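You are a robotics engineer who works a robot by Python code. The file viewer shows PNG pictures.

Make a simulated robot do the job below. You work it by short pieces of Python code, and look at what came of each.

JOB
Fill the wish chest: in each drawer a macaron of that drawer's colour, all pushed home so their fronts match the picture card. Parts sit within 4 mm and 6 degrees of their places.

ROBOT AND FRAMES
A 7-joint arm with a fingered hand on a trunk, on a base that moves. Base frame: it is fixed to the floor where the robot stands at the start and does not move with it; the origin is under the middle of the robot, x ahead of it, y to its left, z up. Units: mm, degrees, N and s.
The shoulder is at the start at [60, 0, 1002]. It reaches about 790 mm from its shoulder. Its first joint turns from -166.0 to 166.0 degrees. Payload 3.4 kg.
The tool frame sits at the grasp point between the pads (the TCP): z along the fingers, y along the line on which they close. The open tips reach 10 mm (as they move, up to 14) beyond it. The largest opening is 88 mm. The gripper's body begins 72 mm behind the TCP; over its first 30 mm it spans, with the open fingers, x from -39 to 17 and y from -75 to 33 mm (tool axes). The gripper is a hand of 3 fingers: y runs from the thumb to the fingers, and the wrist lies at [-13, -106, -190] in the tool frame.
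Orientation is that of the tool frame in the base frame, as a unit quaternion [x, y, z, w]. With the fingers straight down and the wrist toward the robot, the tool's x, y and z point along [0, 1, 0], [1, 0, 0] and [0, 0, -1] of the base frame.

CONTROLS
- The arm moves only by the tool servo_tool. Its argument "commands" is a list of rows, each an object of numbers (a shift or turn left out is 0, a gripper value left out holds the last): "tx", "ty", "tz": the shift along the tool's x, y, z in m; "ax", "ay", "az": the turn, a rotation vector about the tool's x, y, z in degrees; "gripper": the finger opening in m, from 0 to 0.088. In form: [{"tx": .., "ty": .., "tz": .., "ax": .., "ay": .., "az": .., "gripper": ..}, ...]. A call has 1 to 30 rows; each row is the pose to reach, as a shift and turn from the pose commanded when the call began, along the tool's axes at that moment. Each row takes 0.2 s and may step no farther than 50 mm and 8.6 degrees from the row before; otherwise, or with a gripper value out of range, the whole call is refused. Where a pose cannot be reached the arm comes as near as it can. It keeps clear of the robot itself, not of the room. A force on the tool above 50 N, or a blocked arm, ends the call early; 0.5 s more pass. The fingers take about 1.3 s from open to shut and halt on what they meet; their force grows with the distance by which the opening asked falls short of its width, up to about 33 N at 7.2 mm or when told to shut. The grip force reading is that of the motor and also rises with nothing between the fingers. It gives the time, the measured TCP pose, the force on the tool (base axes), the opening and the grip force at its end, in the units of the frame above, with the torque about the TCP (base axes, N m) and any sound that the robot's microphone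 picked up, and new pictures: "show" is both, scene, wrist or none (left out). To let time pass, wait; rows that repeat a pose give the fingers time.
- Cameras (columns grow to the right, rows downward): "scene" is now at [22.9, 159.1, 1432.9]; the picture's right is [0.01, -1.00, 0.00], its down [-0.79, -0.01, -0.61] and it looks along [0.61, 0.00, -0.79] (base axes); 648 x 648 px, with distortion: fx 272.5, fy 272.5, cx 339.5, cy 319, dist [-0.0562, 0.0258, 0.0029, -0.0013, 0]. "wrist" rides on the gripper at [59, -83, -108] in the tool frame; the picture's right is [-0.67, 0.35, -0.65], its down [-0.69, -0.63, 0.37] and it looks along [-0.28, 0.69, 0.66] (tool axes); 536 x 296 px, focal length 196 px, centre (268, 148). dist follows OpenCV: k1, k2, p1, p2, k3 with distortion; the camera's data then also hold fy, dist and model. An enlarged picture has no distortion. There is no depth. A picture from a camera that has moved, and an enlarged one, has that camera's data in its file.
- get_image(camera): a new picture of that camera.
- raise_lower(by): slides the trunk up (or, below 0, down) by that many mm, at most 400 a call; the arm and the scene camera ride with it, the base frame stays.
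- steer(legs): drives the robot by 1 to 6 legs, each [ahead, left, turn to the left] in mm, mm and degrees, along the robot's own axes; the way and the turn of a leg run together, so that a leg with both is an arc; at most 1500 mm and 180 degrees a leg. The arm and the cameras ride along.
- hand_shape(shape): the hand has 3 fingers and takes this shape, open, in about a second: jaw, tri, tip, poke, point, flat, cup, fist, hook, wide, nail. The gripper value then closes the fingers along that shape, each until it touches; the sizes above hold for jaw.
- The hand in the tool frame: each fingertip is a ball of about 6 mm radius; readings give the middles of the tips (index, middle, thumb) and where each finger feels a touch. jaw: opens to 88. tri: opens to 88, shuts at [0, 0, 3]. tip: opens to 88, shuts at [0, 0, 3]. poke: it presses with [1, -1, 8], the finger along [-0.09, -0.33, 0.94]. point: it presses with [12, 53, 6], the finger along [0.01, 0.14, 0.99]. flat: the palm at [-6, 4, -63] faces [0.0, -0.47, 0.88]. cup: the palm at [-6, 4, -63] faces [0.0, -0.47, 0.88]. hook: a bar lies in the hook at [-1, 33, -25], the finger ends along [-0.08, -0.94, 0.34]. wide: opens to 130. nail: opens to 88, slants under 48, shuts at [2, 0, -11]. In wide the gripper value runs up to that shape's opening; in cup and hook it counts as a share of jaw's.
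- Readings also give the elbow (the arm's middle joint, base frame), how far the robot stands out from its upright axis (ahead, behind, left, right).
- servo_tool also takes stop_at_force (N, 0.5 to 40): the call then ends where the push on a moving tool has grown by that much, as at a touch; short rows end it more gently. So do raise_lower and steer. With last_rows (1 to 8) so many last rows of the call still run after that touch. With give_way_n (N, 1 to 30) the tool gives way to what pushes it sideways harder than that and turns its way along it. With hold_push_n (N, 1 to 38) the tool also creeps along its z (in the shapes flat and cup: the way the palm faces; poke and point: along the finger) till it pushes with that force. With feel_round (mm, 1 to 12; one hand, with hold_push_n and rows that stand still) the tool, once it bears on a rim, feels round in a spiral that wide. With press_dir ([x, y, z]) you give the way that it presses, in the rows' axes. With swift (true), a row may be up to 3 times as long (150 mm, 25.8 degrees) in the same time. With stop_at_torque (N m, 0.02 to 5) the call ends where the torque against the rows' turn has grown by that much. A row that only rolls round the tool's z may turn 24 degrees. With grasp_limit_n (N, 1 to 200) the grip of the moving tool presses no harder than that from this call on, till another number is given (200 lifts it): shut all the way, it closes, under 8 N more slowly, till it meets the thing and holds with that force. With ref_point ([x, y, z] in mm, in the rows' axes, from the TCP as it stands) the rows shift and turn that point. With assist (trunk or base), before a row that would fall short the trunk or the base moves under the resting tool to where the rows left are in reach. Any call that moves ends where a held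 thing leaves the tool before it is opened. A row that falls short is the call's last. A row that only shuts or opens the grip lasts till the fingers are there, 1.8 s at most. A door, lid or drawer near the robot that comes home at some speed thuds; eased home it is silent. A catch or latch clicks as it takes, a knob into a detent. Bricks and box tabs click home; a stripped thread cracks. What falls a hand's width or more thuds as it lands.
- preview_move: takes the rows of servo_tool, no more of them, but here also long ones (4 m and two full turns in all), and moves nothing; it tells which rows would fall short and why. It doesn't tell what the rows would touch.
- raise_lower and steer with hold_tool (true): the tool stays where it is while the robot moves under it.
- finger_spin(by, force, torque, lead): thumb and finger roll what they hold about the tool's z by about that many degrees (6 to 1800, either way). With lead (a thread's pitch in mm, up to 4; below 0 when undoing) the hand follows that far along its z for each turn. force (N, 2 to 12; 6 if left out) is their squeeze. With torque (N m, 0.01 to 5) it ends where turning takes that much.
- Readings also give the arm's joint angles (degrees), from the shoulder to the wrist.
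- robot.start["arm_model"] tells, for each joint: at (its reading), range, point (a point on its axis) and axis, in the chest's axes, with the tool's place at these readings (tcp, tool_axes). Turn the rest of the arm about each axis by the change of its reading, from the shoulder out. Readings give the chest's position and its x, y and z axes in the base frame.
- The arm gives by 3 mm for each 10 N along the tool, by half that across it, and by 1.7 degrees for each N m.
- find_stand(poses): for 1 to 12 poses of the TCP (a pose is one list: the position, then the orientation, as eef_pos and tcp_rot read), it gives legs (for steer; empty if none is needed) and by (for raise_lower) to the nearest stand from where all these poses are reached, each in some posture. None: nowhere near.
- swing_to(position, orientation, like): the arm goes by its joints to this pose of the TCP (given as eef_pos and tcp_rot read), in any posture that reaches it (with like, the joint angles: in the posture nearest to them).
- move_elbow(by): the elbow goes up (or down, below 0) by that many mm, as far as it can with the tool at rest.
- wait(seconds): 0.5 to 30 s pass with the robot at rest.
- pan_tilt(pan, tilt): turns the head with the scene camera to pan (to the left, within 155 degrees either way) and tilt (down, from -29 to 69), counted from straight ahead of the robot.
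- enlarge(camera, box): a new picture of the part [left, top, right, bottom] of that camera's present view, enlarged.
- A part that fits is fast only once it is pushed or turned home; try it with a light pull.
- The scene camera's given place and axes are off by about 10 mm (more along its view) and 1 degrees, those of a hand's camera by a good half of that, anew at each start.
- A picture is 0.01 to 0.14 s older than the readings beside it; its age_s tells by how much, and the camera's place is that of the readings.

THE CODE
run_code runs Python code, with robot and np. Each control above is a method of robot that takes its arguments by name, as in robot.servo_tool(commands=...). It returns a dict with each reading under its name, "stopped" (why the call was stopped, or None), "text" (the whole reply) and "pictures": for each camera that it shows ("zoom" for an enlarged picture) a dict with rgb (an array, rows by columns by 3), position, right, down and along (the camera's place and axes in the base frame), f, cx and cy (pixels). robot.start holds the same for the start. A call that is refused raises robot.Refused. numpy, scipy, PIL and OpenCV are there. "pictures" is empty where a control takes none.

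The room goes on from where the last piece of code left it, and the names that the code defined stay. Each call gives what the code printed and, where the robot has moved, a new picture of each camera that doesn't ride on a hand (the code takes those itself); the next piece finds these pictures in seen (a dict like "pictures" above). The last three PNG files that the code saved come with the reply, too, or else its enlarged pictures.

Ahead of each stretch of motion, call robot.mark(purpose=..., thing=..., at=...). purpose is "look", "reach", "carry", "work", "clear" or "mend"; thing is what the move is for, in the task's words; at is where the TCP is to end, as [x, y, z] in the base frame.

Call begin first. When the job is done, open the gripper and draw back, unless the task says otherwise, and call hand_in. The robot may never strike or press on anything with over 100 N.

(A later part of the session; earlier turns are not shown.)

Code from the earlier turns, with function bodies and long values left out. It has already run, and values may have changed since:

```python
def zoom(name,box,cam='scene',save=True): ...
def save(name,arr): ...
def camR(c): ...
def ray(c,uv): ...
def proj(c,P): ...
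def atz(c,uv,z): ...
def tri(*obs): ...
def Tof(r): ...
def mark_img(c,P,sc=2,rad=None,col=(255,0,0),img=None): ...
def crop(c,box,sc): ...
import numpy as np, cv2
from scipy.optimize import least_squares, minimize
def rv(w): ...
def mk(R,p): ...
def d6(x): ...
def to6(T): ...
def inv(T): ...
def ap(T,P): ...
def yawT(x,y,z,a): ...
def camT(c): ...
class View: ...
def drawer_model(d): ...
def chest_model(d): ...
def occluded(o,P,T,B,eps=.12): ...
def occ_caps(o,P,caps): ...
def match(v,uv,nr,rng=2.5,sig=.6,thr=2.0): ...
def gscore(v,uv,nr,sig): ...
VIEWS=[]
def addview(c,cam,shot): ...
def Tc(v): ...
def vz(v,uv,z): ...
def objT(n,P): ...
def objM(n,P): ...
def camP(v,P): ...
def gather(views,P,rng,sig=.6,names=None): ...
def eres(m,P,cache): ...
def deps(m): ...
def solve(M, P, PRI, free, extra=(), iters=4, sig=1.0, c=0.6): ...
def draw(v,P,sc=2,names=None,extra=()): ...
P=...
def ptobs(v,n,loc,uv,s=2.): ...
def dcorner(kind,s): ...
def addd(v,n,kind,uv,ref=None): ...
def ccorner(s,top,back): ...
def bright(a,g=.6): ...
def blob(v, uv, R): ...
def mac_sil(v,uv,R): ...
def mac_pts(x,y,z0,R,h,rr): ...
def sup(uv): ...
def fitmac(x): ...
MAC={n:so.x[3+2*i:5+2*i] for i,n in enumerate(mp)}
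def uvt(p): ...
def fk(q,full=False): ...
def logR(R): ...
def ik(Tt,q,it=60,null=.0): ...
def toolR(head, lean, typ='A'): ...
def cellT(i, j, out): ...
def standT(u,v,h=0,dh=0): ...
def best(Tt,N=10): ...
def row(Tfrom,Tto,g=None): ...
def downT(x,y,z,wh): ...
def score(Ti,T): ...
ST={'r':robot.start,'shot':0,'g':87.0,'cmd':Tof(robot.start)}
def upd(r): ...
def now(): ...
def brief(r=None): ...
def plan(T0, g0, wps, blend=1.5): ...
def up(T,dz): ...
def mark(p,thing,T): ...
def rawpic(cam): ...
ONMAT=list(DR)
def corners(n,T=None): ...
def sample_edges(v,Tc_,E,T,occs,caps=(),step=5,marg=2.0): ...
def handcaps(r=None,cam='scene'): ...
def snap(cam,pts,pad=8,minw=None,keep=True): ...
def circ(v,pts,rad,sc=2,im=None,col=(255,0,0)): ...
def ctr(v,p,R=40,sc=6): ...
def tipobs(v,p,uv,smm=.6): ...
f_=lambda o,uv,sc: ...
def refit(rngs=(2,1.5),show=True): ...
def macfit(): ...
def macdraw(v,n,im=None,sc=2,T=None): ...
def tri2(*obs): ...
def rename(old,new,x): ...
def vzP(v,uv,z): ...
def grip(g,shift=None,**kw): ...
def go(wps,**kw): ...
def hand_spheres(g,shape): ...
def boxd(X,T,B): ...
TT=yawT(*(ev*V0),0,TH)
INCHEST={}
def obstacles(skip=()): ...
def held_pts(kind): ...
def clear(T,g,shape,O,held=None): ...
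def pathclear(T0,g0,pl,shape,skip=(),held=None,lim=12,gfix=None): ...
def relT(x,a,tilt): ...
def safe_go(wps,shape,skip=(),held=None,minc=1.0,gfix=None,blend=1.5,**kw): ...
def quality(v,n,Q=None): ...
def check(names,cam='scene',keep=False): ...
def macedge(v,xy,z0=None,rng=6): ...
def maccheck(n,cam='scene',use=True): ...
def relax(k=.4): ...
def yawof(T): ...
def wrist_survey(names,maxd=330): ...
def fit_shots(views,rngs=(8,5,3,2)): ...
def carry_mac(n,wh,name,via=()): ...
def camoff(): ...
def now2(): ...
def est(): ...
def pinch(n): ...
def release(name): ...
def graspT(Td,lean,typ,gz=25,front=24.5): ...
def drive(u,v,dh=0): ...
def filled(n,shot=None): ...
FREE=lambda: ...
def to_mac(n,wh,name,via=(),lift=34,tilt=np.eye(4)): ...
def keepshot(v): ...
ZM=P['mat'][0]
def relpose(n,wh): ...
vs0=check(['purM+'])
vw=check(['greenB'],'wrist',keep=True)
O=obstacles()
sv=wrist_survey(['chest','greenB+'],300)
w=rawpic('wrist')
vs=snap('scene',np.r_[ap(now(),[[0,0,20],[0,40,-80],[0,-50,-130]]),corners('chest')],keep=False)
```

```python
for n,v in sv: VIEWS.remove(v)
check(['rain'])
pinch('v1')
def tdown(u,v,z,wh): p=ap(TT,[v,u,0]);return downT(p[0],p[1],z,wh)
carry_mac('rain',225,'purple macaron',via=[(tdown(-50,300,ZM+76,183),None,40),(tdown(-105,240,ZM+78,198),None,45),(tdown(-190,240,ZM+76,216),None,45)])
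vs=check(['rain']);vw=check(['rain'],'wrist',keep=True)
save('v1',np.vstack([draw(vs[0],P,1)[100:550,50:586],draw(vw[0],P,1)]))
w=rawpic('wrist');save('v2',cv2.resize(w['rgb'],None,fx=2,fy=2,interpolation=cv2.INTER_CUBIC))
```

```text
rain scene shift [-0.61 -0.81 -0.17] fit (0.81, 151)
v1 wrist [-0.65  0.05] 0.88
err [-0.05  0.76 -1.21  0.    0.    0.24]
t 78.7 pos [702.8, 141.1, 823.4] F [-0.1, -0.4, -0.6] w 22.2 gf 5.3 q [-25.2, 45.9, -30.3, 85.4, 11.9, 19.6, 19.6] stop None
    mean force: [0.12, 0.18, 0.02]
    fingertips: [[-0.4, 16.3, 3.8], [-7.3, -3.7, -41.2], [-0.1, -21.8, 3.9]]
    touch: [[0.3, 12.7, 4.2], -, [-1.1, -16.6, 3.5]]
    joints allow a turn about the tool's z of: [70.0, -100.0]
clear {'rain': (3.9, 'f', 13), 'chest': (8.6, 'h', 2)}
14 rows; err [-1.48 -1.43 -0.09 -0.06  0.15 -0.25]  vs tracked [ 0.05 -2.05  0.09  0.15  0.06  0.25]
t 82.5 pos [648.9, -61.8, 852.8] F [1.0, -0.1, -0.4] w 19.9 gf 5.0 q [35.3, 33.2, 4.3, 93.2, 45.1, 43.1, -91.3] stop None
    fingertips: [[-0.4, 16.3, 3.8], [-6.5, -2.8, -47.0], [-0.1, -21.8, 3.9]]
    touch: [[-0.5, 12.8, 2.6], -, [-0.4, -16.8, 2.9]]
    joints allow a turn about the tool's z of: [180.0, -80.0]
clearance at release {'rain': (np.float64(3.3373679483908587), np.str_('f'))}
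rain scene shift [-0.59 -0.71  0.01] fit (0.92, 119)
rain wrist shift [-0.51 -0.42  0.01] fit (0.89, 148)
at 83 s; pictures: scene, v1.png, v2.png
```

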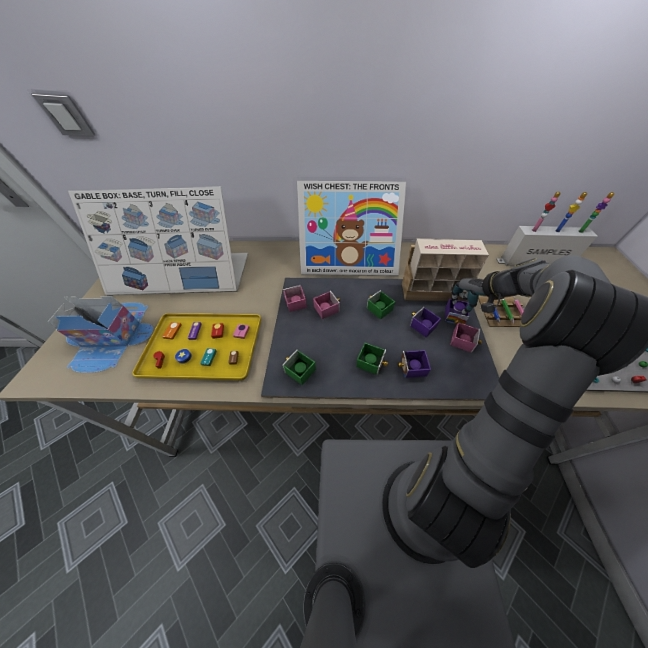

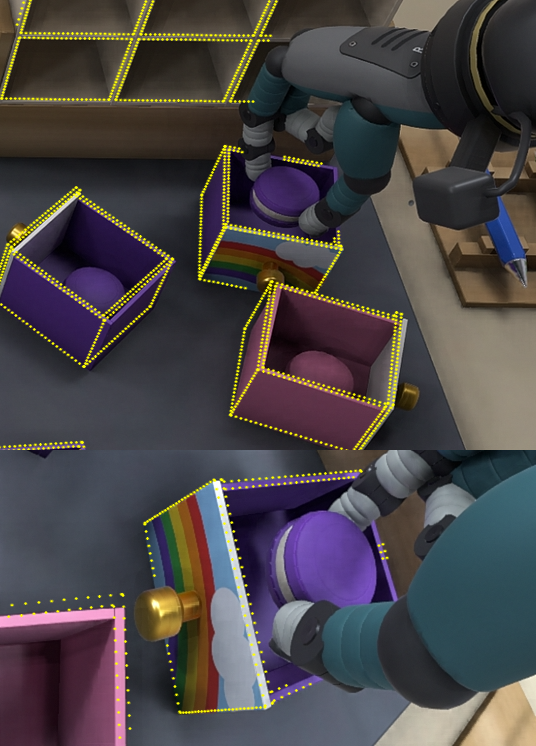

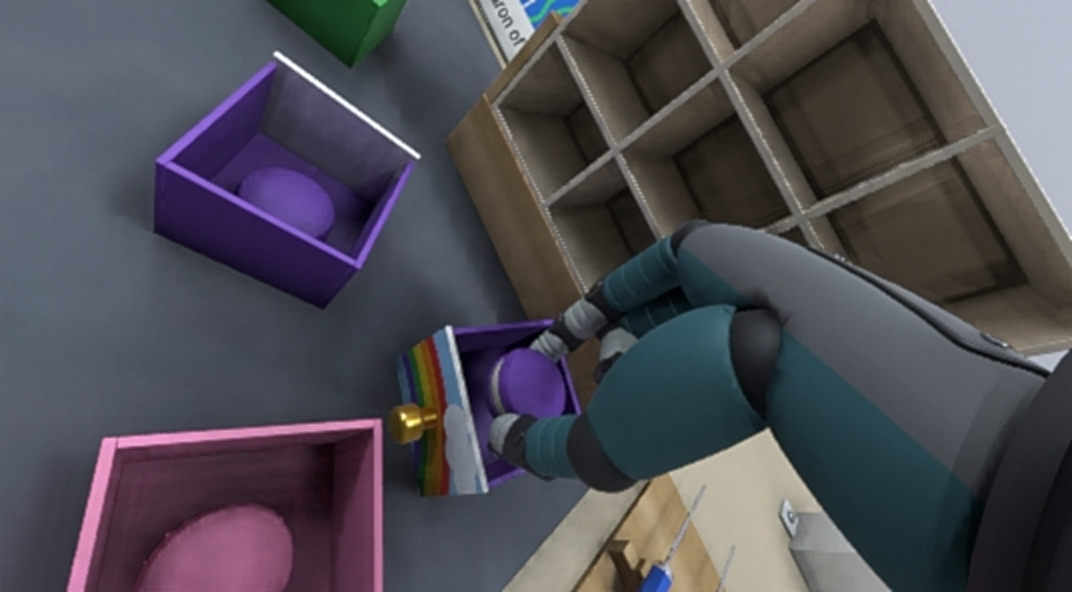

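```python
def locate(n,views,span=5,aspan=6):
    k='d_'+n;Q=dict(P);E=objM(n,P)[0];SM=[]
    for v in views:
        T=camP(v,P);occ=[(objT(o,P),objM(o,P)[1]) for o in v.objs]
        ei,ss,uv,nr=sample_edges(v,T,E,objT(n,P),occ,v.caps,step=9)
        if len(ei)>10: SM.append((v,T,E[ei,0]+(E[ei,1]-E[ei,0])*ss[:,None],nr,v.f/np.linalg.norm(objT(n,P)[:3,3]-T[:3,3])))
    def sc(x,smm):
        Q[k]=x;To=objT(n,Q);return sum(gscore(v,v.pr(T,ap(To,X)),nr,round(max(.8,smm*s),1)) for v,T,X,nr,s in SM)
    x0=P[k].copy();g=[x0+[a,b,c] for a in np.arange(-span,span+.1,1.25) for b in np.arange(-span,span+.1,1.25) for c in np.arange(-aspan,aspan+.1,2)]
    s=np.array([sc(x,.6) for x in g]);res=[]
    for i in np.argsort(-s)[:4]:
        so=minimize(lambda x:-sc(x,.3),g[i],method='Nelder-Mead',options=dict(initial_simplex=g[i]+np.r_[[[0,0,0]],np.eye(3)*.6],xatol=.05,fatol=.1));res.append((so.fun,so.x))
    Q[k]=min(res,key=lambda r:r[0])[1]
    for rng in (2.5,2):
        M=gather(views,Q,rng,names=[n]);solve(M,Q,{},[k],iters=2)
    print(n,'moved',Q[k]-P[k],[quality(v,n,Q) for v in views]);P[k]=Q[k]
for v in VIEWS:
    if v.shot<ST['shot']: v.objs=[o for o in v.objs if o not in('purM+','star+')]
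vs1=snap('scene',np.r_[corners('purM+'),corners('star+')]);keepshot(vs1)
vw1=snap('wrist',corners('purM+'),pad=3);keepshot(vw1)
locate('purM+',[vs1]);locate('star+',[vs1])
Tch=objT('chest',P)
def cellpts(i,j): 
    cw,ch,tw,th,D,to=P['cdim'];return ap(objT('chest',P),[[0,i*(cw+tw)+a*(cw/2+tw),j*(ch+th)+b] for a in(-1,1) for b in(-th,ch+th)])
cv=[snap('wrist',cellpts(i,j),pad=3) for i,j in [(-1,0),(-1,1),(0,1),(0,2),(1,2),(0,0)]]
print(fit_shots(cv+[vw1]))
refit((3,2,1.5));ZM=P['mat'][0]
save('v1',np.vstack([np.hstack([draw(v,P,1) for v in cv[i:i+2]]) for i in range(0,6,2)]))
vz_=snap('wrist',ap(Tch,[[0,28.5,88.5]]),keep=False);save('v2',np.vstack([cv2.resize(vz_.rgb,None,fx=2,fy=2,interpolation=cv2.INTER_CUBIC),draw(vz_,P,2)]))
```

```text
purM+ moved [-2.18 -2.08  1.71] [(0.98, 171)]
star+ moved [-1.44 -1.72 -2.66] [(0.99, 182)]
[array([-0.13,  0.42, -0.43,  0.19,  0.15,  0.05])]
17915 0.1554714231318594 tips [ 0.04  0.74  0.53  1.3  -0.18  0.19 -0.18  0.67  0.69 -0.29]
cal_scene [ 8.72  3.   14.16  0.15 -0.38 -0.28] [0.47 0.48 0.67 0.05 0.04 0.06]
cal_wrist [-2.7  -3.97  3.52 -0.03  0.3   0.48] [0.36 0.3  0.48 0.05 0.04 0.04]
mat [809.67  -0.01  -0.  ] [0.61 0.02 0.01]
ddim [52.46 53.86 37.3   1.94 52.32  2.06  0.06 40.27] [0.04 0.04 0.03 0.01 0.05 0.02 0.06 0.04]
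cdim [53.98 41.95  3.01  3.   60.22  2.8 ] [0.04 0.03 0.02 0.02 0.12 0.05]
chest [691.5   -4.9  852.55 196.71  -0.03   0.03] [0.33 0.28 0.61 0.05 0.02 0.03]
d_pinkL [553.91 392.07  37.04] [0.32 0.28 0.09]
d_pink2 [562.06 298.38 -43.38] [0.29 0.25 0.07]
d_greenF [351.69 292.4   70.76] [0.28 0.24 0.08]
d_greenB [606.88 148.76  59.04] [0.28 0.24 0.07]
d_face [429.04 135.44 -95.45] [0.25 0.21 0.06]
d_purM [584.99  20.17  59.88] [0.28 0.24 0.06]
d_rain [ 648.67  -62.26 -176.99] [0.32 0.28 0.06]
d_belly [447.44  27.75 112.84] [0.25 0.22 0.05]
d_pinkR [506.75 -71.8  -96.16] [0.29 0.25 0.08]
d_star [565.79 -86.74 -96.4 ] [0.32 0.27 0.16]
d_star+ [565.76 -86.75 -96.37] [0.31 0.27 0.12]
d_greenF+ [352.36 292.01  71.6 ] [0.28 0.25 0.06]
d_belly+ [446.85  27.15 111.81] [0.26 0.23 0.07]
d_face+ [428.6  135.37 -95.87] [0.25 0.22 0.1 ]
d_pinkL+ [553.89 392.02  36.95] [0.35 0.28 0.28]
d_pink2+ [562.08 298.62 -43.35] [50. 50. 50.]
d_purM+ [583.47  18.91  61.62] [0.29 0.25 0.08]
d_greenB+ [607.06 148.87  58.82] [0.32 0.28 0.24]
shots [0.33 0.32 0.35 0.04 0.04 0.04]
at 83 s; pictures: v1.png, v2.png
```

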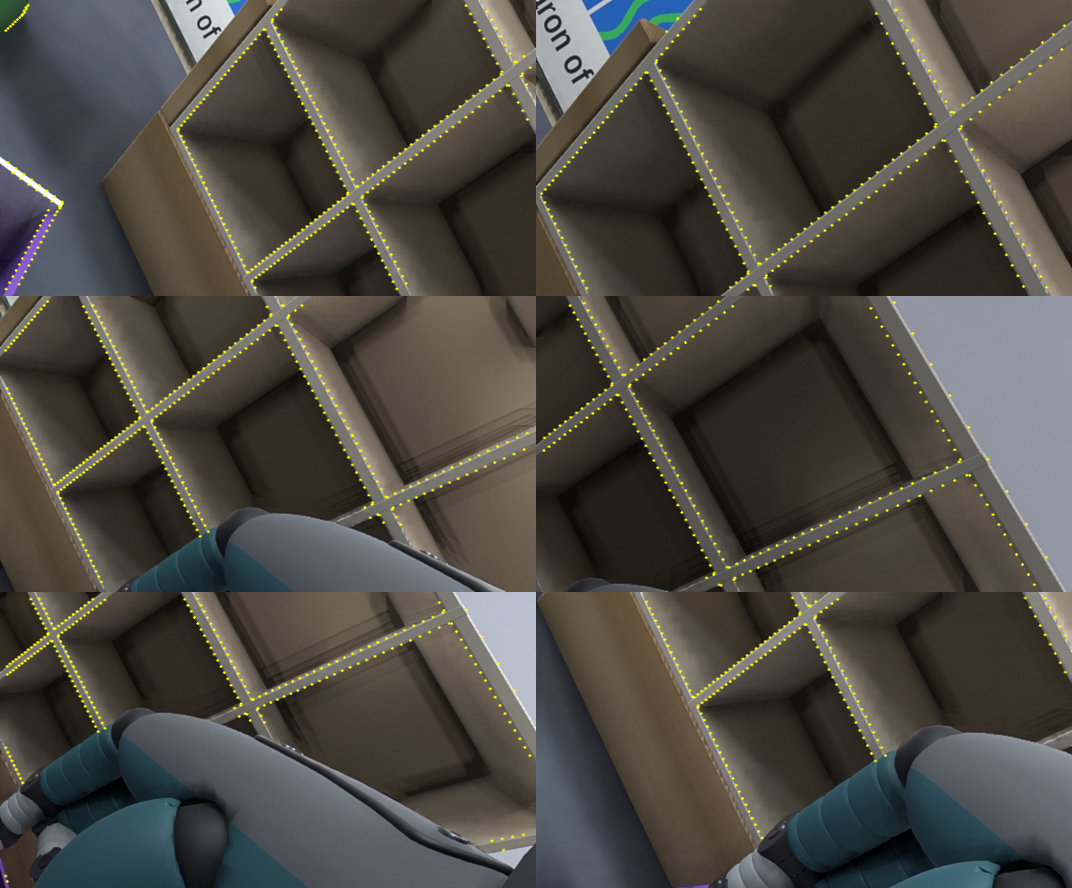

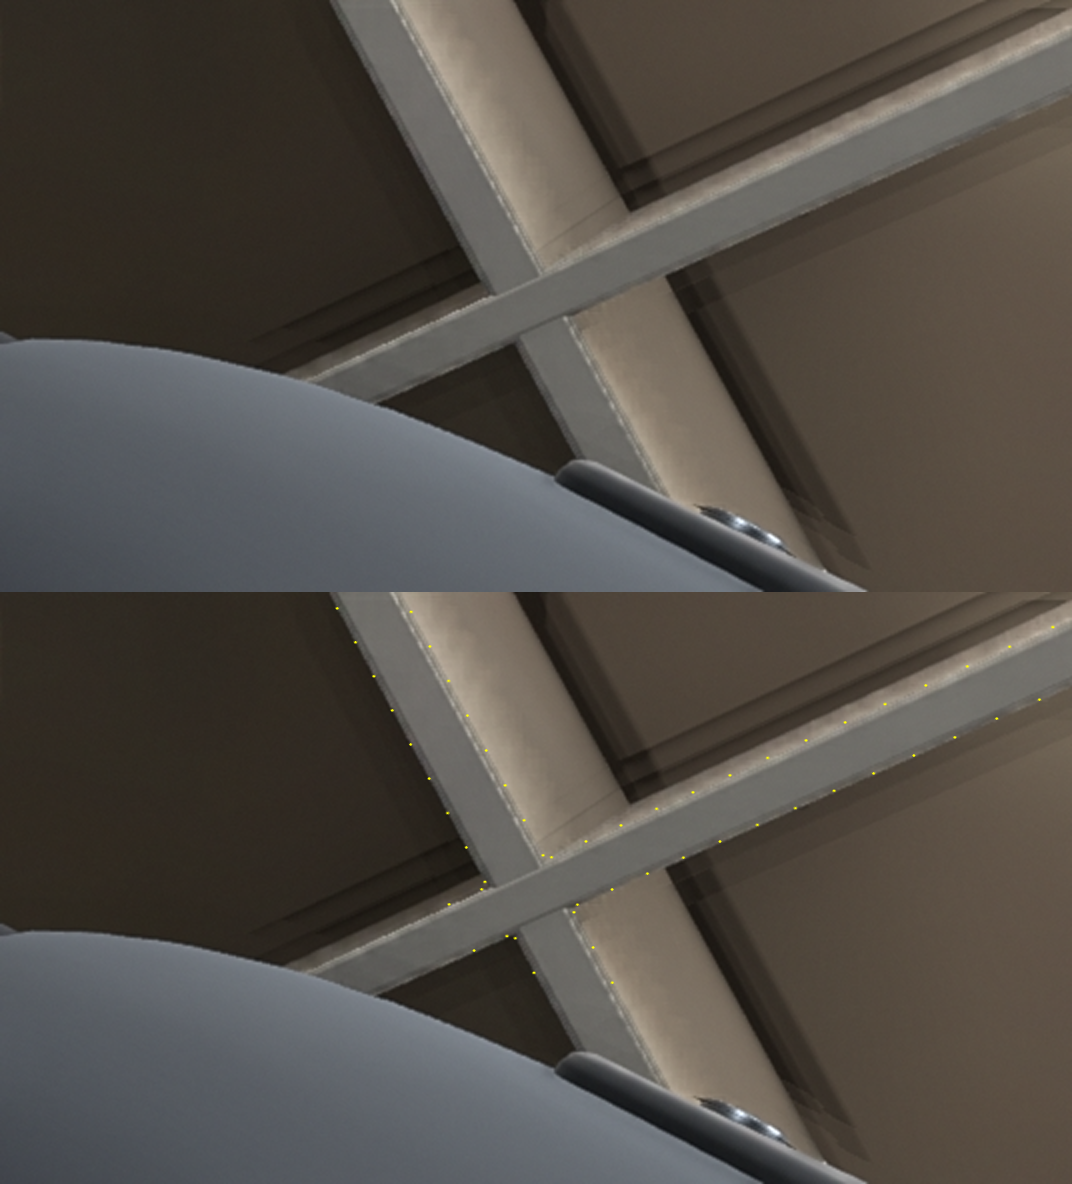

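```python
ZM=P['mat'][0]
release('purple macaron');filled('rain')
Tg=graspT(objT('rain+',P),30,'A');c=ST['cmd']
mark('reach','rainbow drawer',Tg)
safe_go([(up(c,12),32,14),(up(c,24),34,24),(up(Tg,40),60,30)],'tip',minc=.2)
print({a:(round(float(b[0]),1),str(b[1])) for a,b in clear(now(),88,'jaw',obstacles()).items() if b[0]<30})
upd(robot.hand_shape(shape='jaw'));brief();ST['g']=88
vs=snap('scene',corners('rain+'));vw=snap('wrist',corners('rain+'),pad=3);keepshot(vs);keepshot(vw)
locate('rain+',[vs],span=2.5,aspan=4)
save('v1',np.vstack([draw(vs,P,1)[100:550,50:586],draw(vw,P,1)]))
w=rawpic('wrist');save('v2',cv2.resize(w['rgb'],None,fx=2,fy=2,interpolation=cv2.INTER_CUBIC))
```

```text
t 83.9 pos [648.9, -61.8, 852.8] F [-0.1, -0.9, 0.0] w 32.6 gf 0.1 q [35.3, 33.2, 4.3, 93.2, 45.1, 43.2, -91.3] stop None
    mean force: [0.03, 0.07, -0.05]
    fingertips: [[0.3, 21.2, 3.0], [-6.2, -2.5, -41.1], [-0.2, -23.1, 3.4]]
    joints allow a turn about the tool's z of: [180.0, -80.0]
clear {'rain+': (2.9, 'f', 0)}
11 rows; err [-0.09  0.8   1.35 -0.19  0.09 -0.09]  vs tracked [-0.64  0.8  -1.19  0.21  0.1  -0.01]
t 86.6 pos [626.9, -62.6, 876.0] F [-0.2, -0.2, -0.4] w 62.1 gf 0.0 q [51.2, 29.1, 17.1, 100.9, 49.0, 52.7, -154.4] stop None
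    fingertips: [[0.1, 36.2, 3.0], [-6.8, -2.9, -39.8], [0.1, -36.8, 3.6]]
    joints allow a turn about the tool's z of: [90.0, -120.0]
{'purM+': (26.7, 'f'), 'rain+': (26.6, 'f')}
t 87.5 pos [627.2, -62.7, 875.7] F [0.2, 0.8, 0.5] w 79.2 gf 0.1 q [51.2, 29.2, 17.1, 100.8, 49.0, 52.7, -154.3] stop None
    fingertips: [[5.3, 48.2, 3.6], [-9.2, 45.3, 3.4], [0.7, -48.7, 0.9]]
rain+ moved [-0.6  -0.61 -0.09] [(0.97, 95)]
at 89 s; pictures: scene, v1.png, v2.png
```

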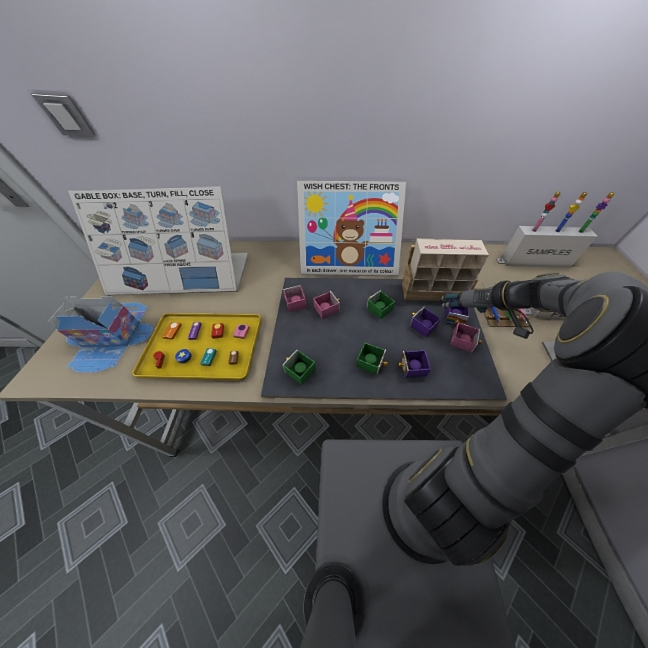

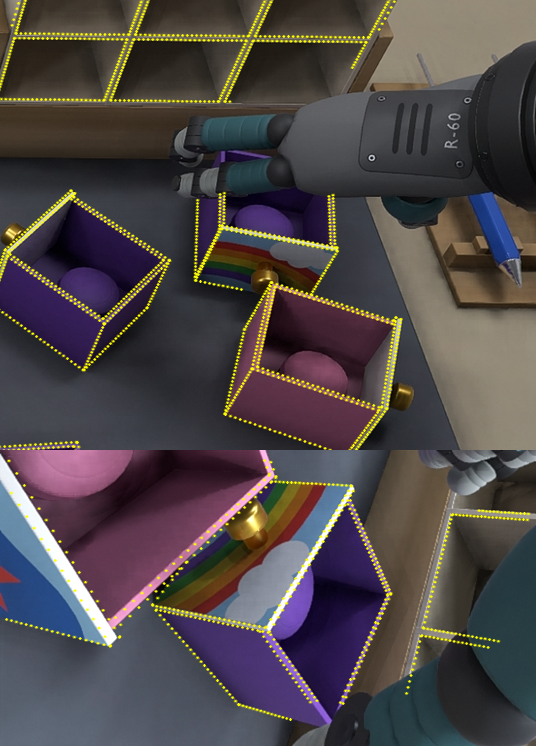

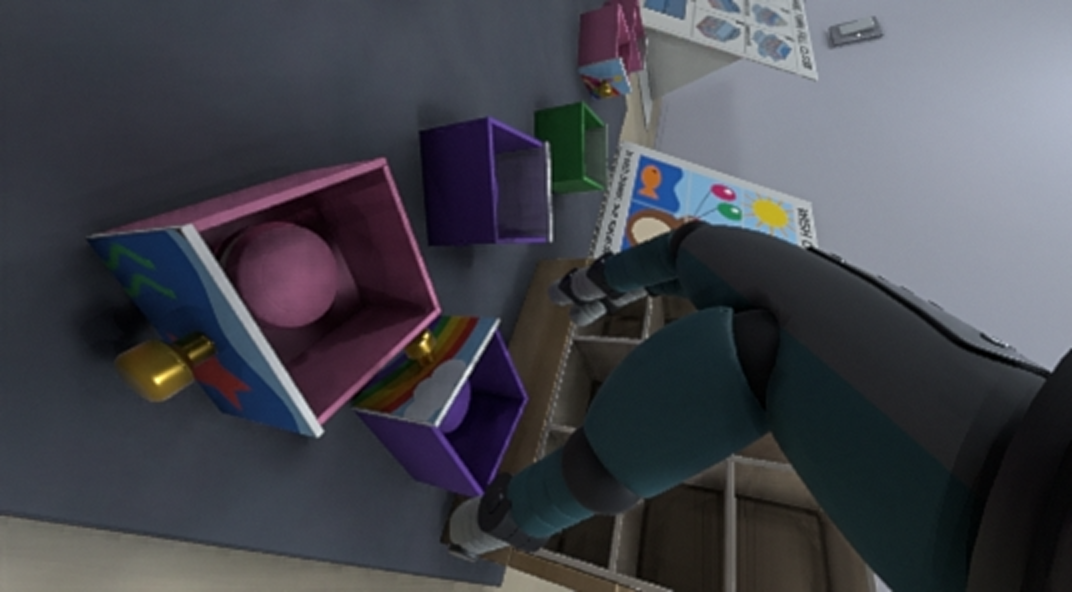

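```python
BASE={}
_objT=objT
def objT(n,P):
    if n in BASE: return BASE[n]@d6(P['d_'+n])
    return _objT(n,P)
def cellD(i,j,out,dz=0,dy=0): return cellT(i,j,out)@d6([0,dy,dz,0,0,0])
Td=objT('rain+',P);Tg=graspT(Td,30,'A');G=inv(Td)@Tg
c=ST['cmd']
seq=[Tg,up(Tg,60),cellD(1,2,10,2)@G,cellD(1,2,-30,2)@G,cellD(1,2,-50,2)@G]
print(robot.preview_move(commands=[row(c,T) for T in seq])['text'])
def grasp_drawer(n,lean,typ,name,force=12):
    # from the hover: corrected descent and closing in one call
    Td=objT(n,P);Tg=graspT(Td,lean,typ);ST['lean']=lean;ST['typ']=typ
    ref=ST['cmd']@d6(to6(inv(ST['cmd'])@est())*.75);ST['cmd']=ref
    pl=plan(ref,ST['g'],[(up(Tg,20),68,20),(Tg,66,12)],1.)
    cl=pathclear(ref,ST['g'],pl,'jaw');print(cl);assert all(v[0]>2.5 for v in cl.values())
    rows=[row(ref,T,g) for T,g in pl]+[row(ref,Tg,66),row(ref,Tg,0)]
    mark('reach',name,Tg)
    upd(robot.servo_tool(commands=rows,grasp_limit_n=force));ST['g']=0;ST['cmd']=Tg;print('err',to6(inv(Tg)@now()));brief()
    assert 44<ST['r']['gripper_width']<58
    ONMAT.remove(n);ST['held']=n;ST['G']=inv(est())@Td   # drawer in the tool frame
grasp_drawer('rain+',30,'A','rainbow drawer')
```

```text
every row is in reach
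fingertips at the last pose, as now bent (base frame): [[693.0, -14.0, 965.0], [705.0, -9.0, 973.0], [724.0, -107.0, 969.0]]
{'purM+': (8.9, 'f', 4), 'rain+': (5.9, 'f', 4), 'pens': (11.5, 'f', 4)}
err [ 0.86 -0.38 -0.33  0.2  -0.01  0.02]
t 94.0 pos [625.5, -64.4, 834.5] F [0.6, 0.7, 0.3] w 57.5 gf 12.3 q [51.8, 34.6, 17.7, 101.6, 50.6, 48.5, -159.8] stop None
    mean force: [0.0, 0.29, 0.06]
    fingertips: [[5.7, 37.0, 6.2], [-10.6, 31.1, 3.2], [1.0, -29.1, 3.0]]
    touch: [-, [-9.9, 27.5, 3.1], [1.6, -24.0, 3.6]]
    joints allow a turn about the tool's z of: [90.0, -130.0]
at 94 s; pictures: scene
```

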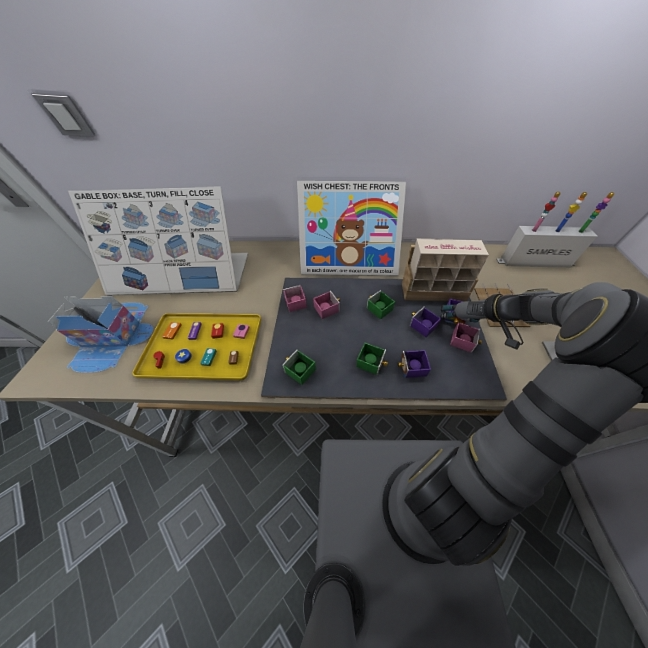

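```python
Td=objT('rain+',P)
vs=snap('scene',corners('rain+'),keep=False);vw=snap('wrist',np.r_[corners('rain+'),ap(now(),[[5,45,0]])],pad=3,keep=False)
for v in (vs,vw): v.objs=v.objs+['rain+']
save('v1',draw(vs,P,3)[600:1400,500:1500]);save('v2',np.vstack([cv2.resize(vw.rgb,None,fx=2,fy=2,interpolation=cv2.INTER_CUBIC),draw(vw,P,2)]))
print(ST['r']['text'])
```

```text
t: 94.0
eef_pos: [625.5, -64.4, 834.5]
tcp_rot: [-0.024, 0.966, 0.005, 0.259]
ft_force: [0.6, 0.7, 0.3]
mean force: [0.0, 0.29, 0.06]
wrist_torque: [-0.02, -0.01, -0.01]
gripper_width: 57.5
finger_force: 12.3
shape: jaw
fingertips: [[5.7, 37.0, 6.2], [-10.6, 31.1, 3.2], [1.0, -29.1, 3.0]]
touch: [-, [-9.9, 27.5, 3.1], [1.6, -24.0, 3.6]]
joint angles: [51.8, 34.6, 17.7, 101.6, 50.6, 48.5, -159.8]
elbow: [308.3, -120.6, 1197.0]
joints allow a turn about the tool's z of: [90.0, -130.0]
trunk travel left (down, up): [-475.0, 115.0]
robot x, y, heading: [98.9, -50.6, 16.9]
stands out: [525.0, 267.0, 267.0, 302.0]
chest position: [100.5, -47.0, 1001.0]
chest axes: [[0.9567, 0.2909, 0.0003], [-0.2909, 0.9567, 0.0], [-0.0003, 0.0, 1.0]]
head pan, tilt: [0.4, 52.3]
at 94 s; pictures: v1.png, v2.png
```

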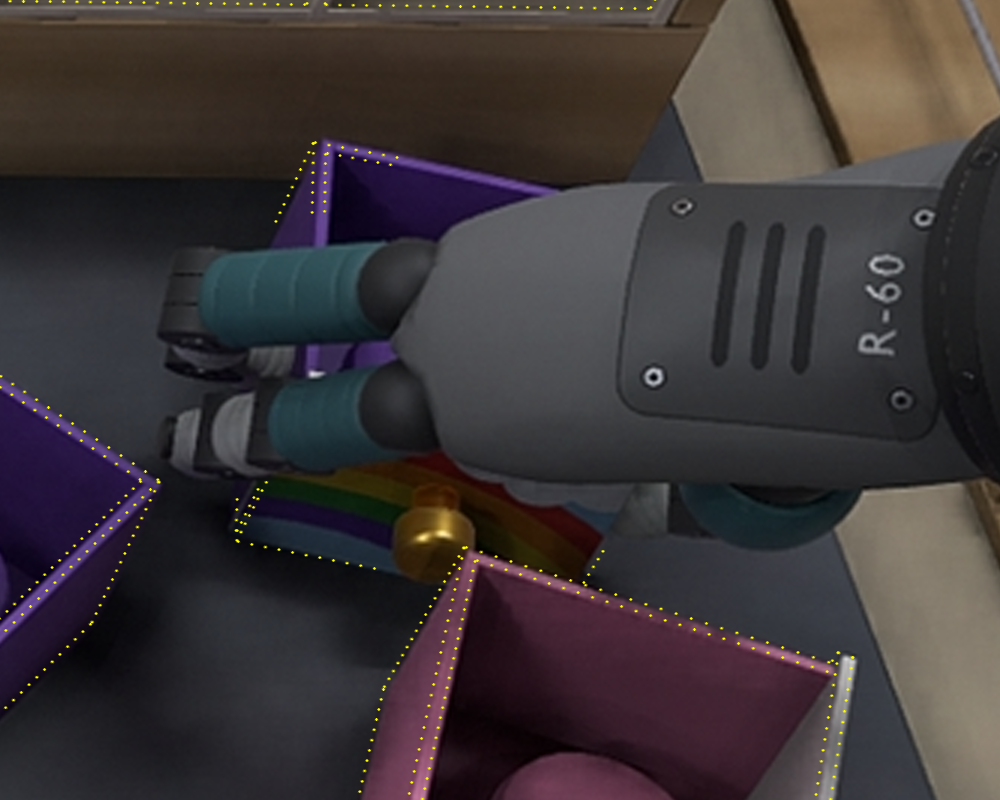

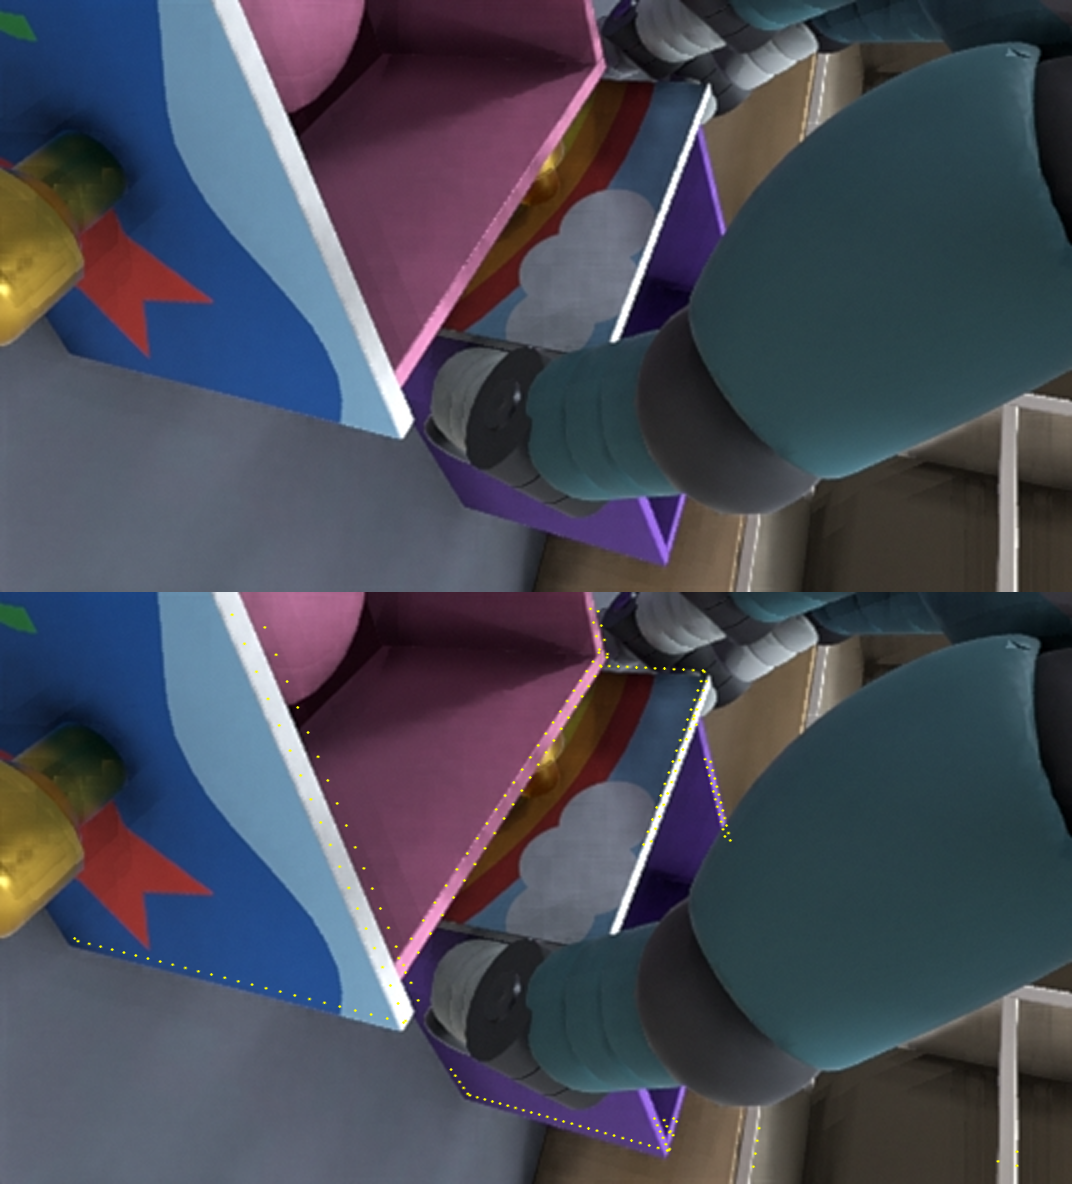

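```python
def heldname(): return 'H%d'%ST['shot']
def fit_held(cams=('scene','wrist'),cell=None,rngs=(8,5,3,2),Tguess=None,show=True,sig0=(3,3,3,3,3,3)):
    # 6-dof pose of the held (or just set) drawer, with the chest and the other drawers as reference in the same pictures
    n=heldname();BASE[n]=est()@ST['G'] if Tguess is None else Tguess;P['d_'+n]=np.zeros(6)
    c=corners(n);views=[]
    for cam in cams:
        sets=[c] if cell is None else ([np.r_[c,cellpts(*cell)]] if cam=='scene' else [c,cellpts(*cell)])
        if cam=='wrist' and cell is not None: sets.append(corners('chest'))
        for pts in sets:
            v=snap(cam,pts,pad=4,keep=False)
            if v is not None: v.objs=['chest',n]+list(ONMAT)+['in_'+k for k in INCHEST];v.caps=v.caps+armcaps(cam);keepshot(v);views.append(v)
    ks=list({('shot',v.cam,v.shot) for v in views});pri={k:(np.zeros(6),[.6,.6,.6,.15,.15,.15]) for k in ks};pri['d_'+n]=(np.zeros(6),sig0)
    for rng in rngs:
        M=[]
        for v in views: M+=gather([v],P,rng if v.cam=='wrist' else max(1.5,rng*.55),sig=max(.6,rng/6),names=['chest',n])
        sd,r=solve(M,P,pri,ks+['d_'+n],iters=2,c=max(.6,rng/4))
    T=objT(n,P)
    print('held',P['d_'+n],'sd',sd['d_'+n],'fit',[(v.cam[0],quality(v,n),quality(v,'chest')) for v in views]);print('   shots',[(k[1],P[k]) for k in ks])
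    if cell is not None: print('   in cell frame',to6(inv(cellT(*cell,0))@T))
    if show:
        ims=[draw(v,P,1,names=['chest',n]) for v in views];sc=[i for i,v in zip(ims,views) if v.cam=='scene'];wr=[i for i,v in zip(ims,views) if v.cam=='wrist'][:2]
        while len(wr)<2: wr.append(np.zeros((296,536,3),np.uint8))
        W=np.pad(np.vstack(wr),((0,56),(0,0),(0,0)));save('v1',np.hstack(sc+[W]))
    return T,views
def armcaps(cam):
    if cam!='scene': return []
    r=ST['r'];Tb=mk(np.array(r['chest axes']).T,r['chest position']);T,A,X=fk(np.array(r['joint angles']),True);X=ap(Tb,X)
    return [(X[1],X[3],62),(X[3],X[4],66),(X[4],X[5],55)]
c=ST['cmd'];G=ST['G'];Tpre=cellD(1,2,9,2)@inv(G)
mark('carry','rainbow drawer',Tpre)
safe_go([(up(c,8),None,7),(up(c,30),None,16)],'jaw',held=('dr',G),gfix=52,skip=['table'])
T,vv=fit_held();print('level',to6(T)[:3],np.degrees(T[2,:2]))
```

```text
clear {'purM+': (9.5, 'f', 0), 'star+': (10.1, 'o', 0)}
5 rows; err [ 0.01 -1.03  0.45 -0.16 -0.02 -0.12]  vs tracked [-0.19 -1.03 -0.41  0.2  -0.01  0.02]
t 95.4 pos [626.4, -65.0, 865.1] F [-1.0, -0.2, -0.7] w 52.4 gf 11.8 q [51.6, 30.5, 17.5, 101.3, 49.3, 51.4, -155.8] stop None
    fingertips: [[4.6, 31.8, 7.4], [-10.8, 29.4, 3.7], [1.0, -29.1, 3.0]]
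    touch: [[5.0, 26.9, 5.3], [-9.5, 27.3, 3.6], [0.1, -25.4, 2.6]]
    joints allow a turn about the tool's z of: [90.0, -130.0]
held [ 0.82 -1.25 -0.65 -0.81 -2.11 -1.75] sd [0.33 0.22 0.28 0.24 0.22 0.17] fit [('s', (0.66, 41), (0.81, 535)), ('w', (0.69, 110), (0, 5))]
   shots [('scene', array([-0.08,  0.04, -0.01,  0.02, -0.02, -0.04])), ('wrist', array([ 0.14, -0.23,  0.33,  0.06,  0.02, -0.02]))]
level [647.58 -61.2  839.39] [ 2.14 -0.71]
at 95 s; pictures: scene, v1.png
```

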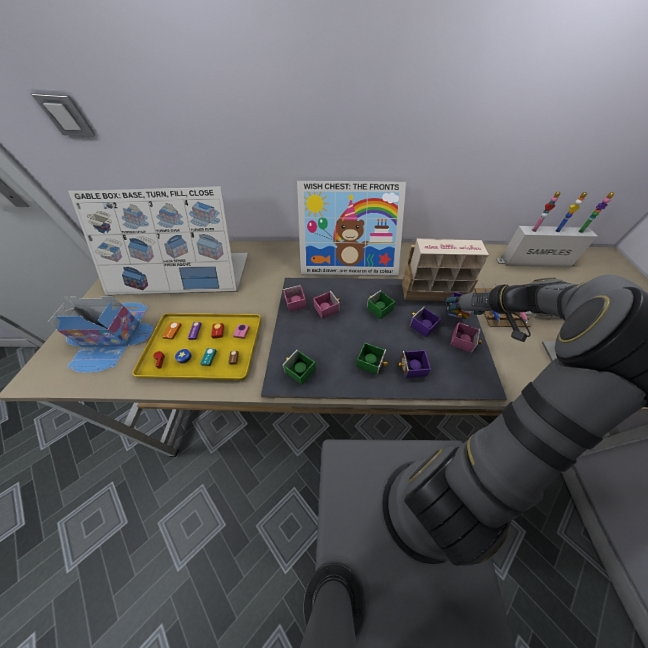

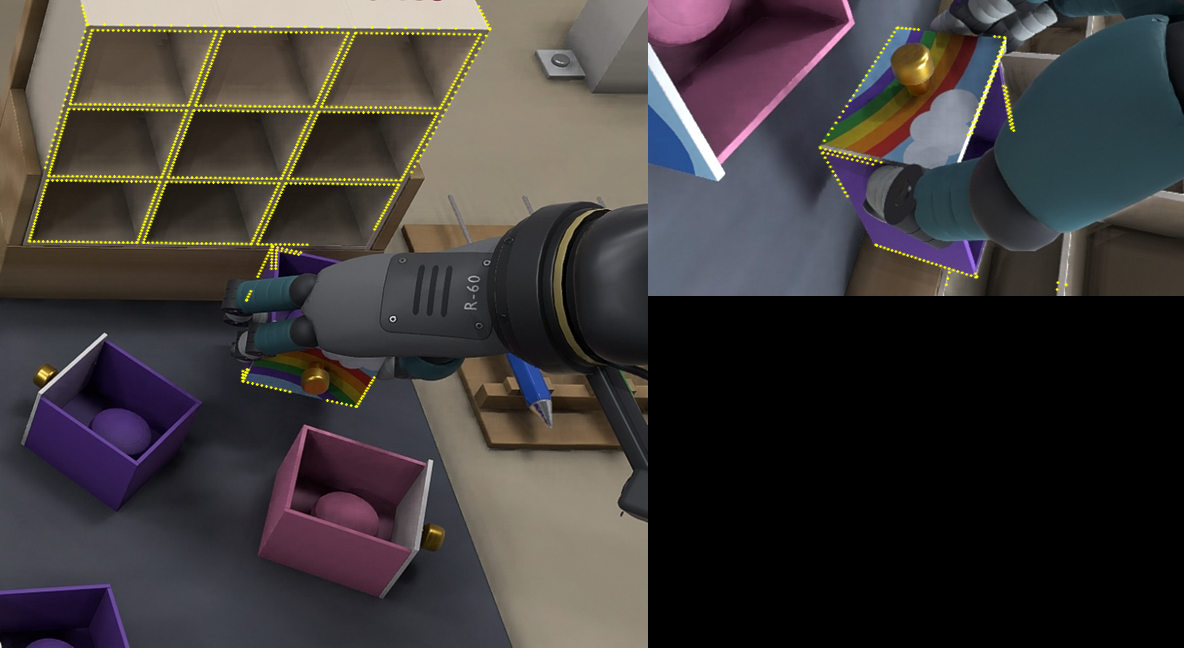

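```python
ST['G']=G=inv(est())@T;relax(.6)
def stepto(T,a,b): return T@d6(to6(inv(T)@a)*b)
Tpre=cellD(1,2,8,2)@inv(G);c=ST['cmd']
mark('carry','rainbow drawer',Tpre)
safe_go([(cellD(1,2,20,-8)@inv(G),None,32),(Tpre,None,12)],'jaw',held=('dr',G),gfix=52,skip=['table'],minc=5)
T,vv=fit_held(cell=(1,2))
```

```text
clear {'chest': (8.0, 'o', 5)}
6 rows; err [ 0.39  1.49 -1.64  0.23  0.08  0.22]  vs tracked [ 0.15  1.32  1.82 -0.33 -0.   -0.06]
t 97.0 pos [653.9, -76.6, 967.5] F [-0.4, 0.3, 0.0] w 52.6 gf 12.0 q [50.1, 33.9, 17.2, 75.2, 38.5, 77.1, -149.0] stop None
    fingertips: [[4.6, 31.8, 7.4], [-10.8, 29.4, 3.7], [-0.6, -29.5, 2.9]]
    touch: [[5.4, 26.9, 5.3], [-9.8, 28.0, 4.1], [-1.4, -25.5, 4.0]]
    joints allow a turn about the tool's z of: [120.0, -80.0]
held [-0.21  0.52  1.56  1.13  0.17 -1.05] sd [0.13 0.07 0.1  0.12 0.14 0.09] fit [('s', (0.86, 73), (0.82, 380)), ('w', (0.53, 113), (0.98, 163)), ('w', (0.59, 74), (0.93, 117)), ('w', (0.58, 86), (0.92, 161))]
   shots [('scene', array([-0.38,  0.16,  0.04,  0.03, -0.  , -0.03])), ('wrist', array([ 1.05, -0.63,  0.56,  0.03,  0.02,  0.04]))]
   in cell frame [ 7.5  -0.17  2.36  0.94  0.17 -0.78]
at 97 s; pictures: scene, v1.png
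```

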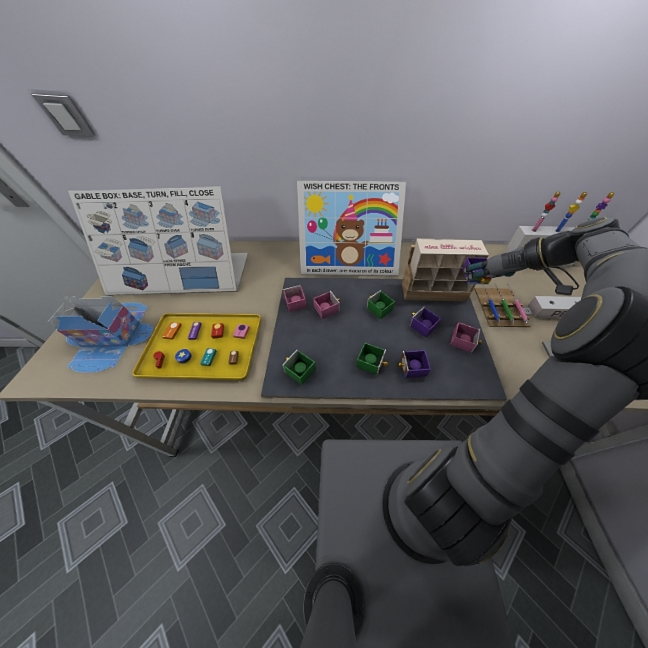

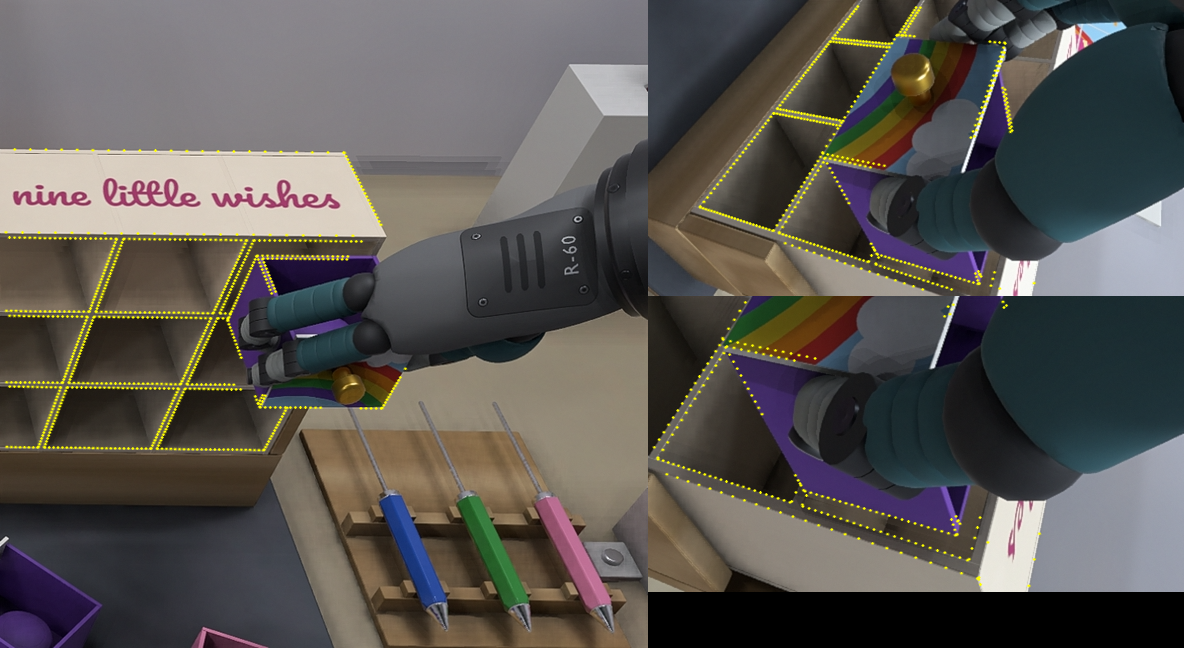

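```python
n=heldname()
save('v1',draw(vv[1],P,4,names=['chest',n])[60:1184,600:1600])
save('v2',draw(vv[0],P,5,names=['chest',n])[1100:2150,1000:2150])
```

```text
at 97 s; pictures: v1.png, v2.png
```

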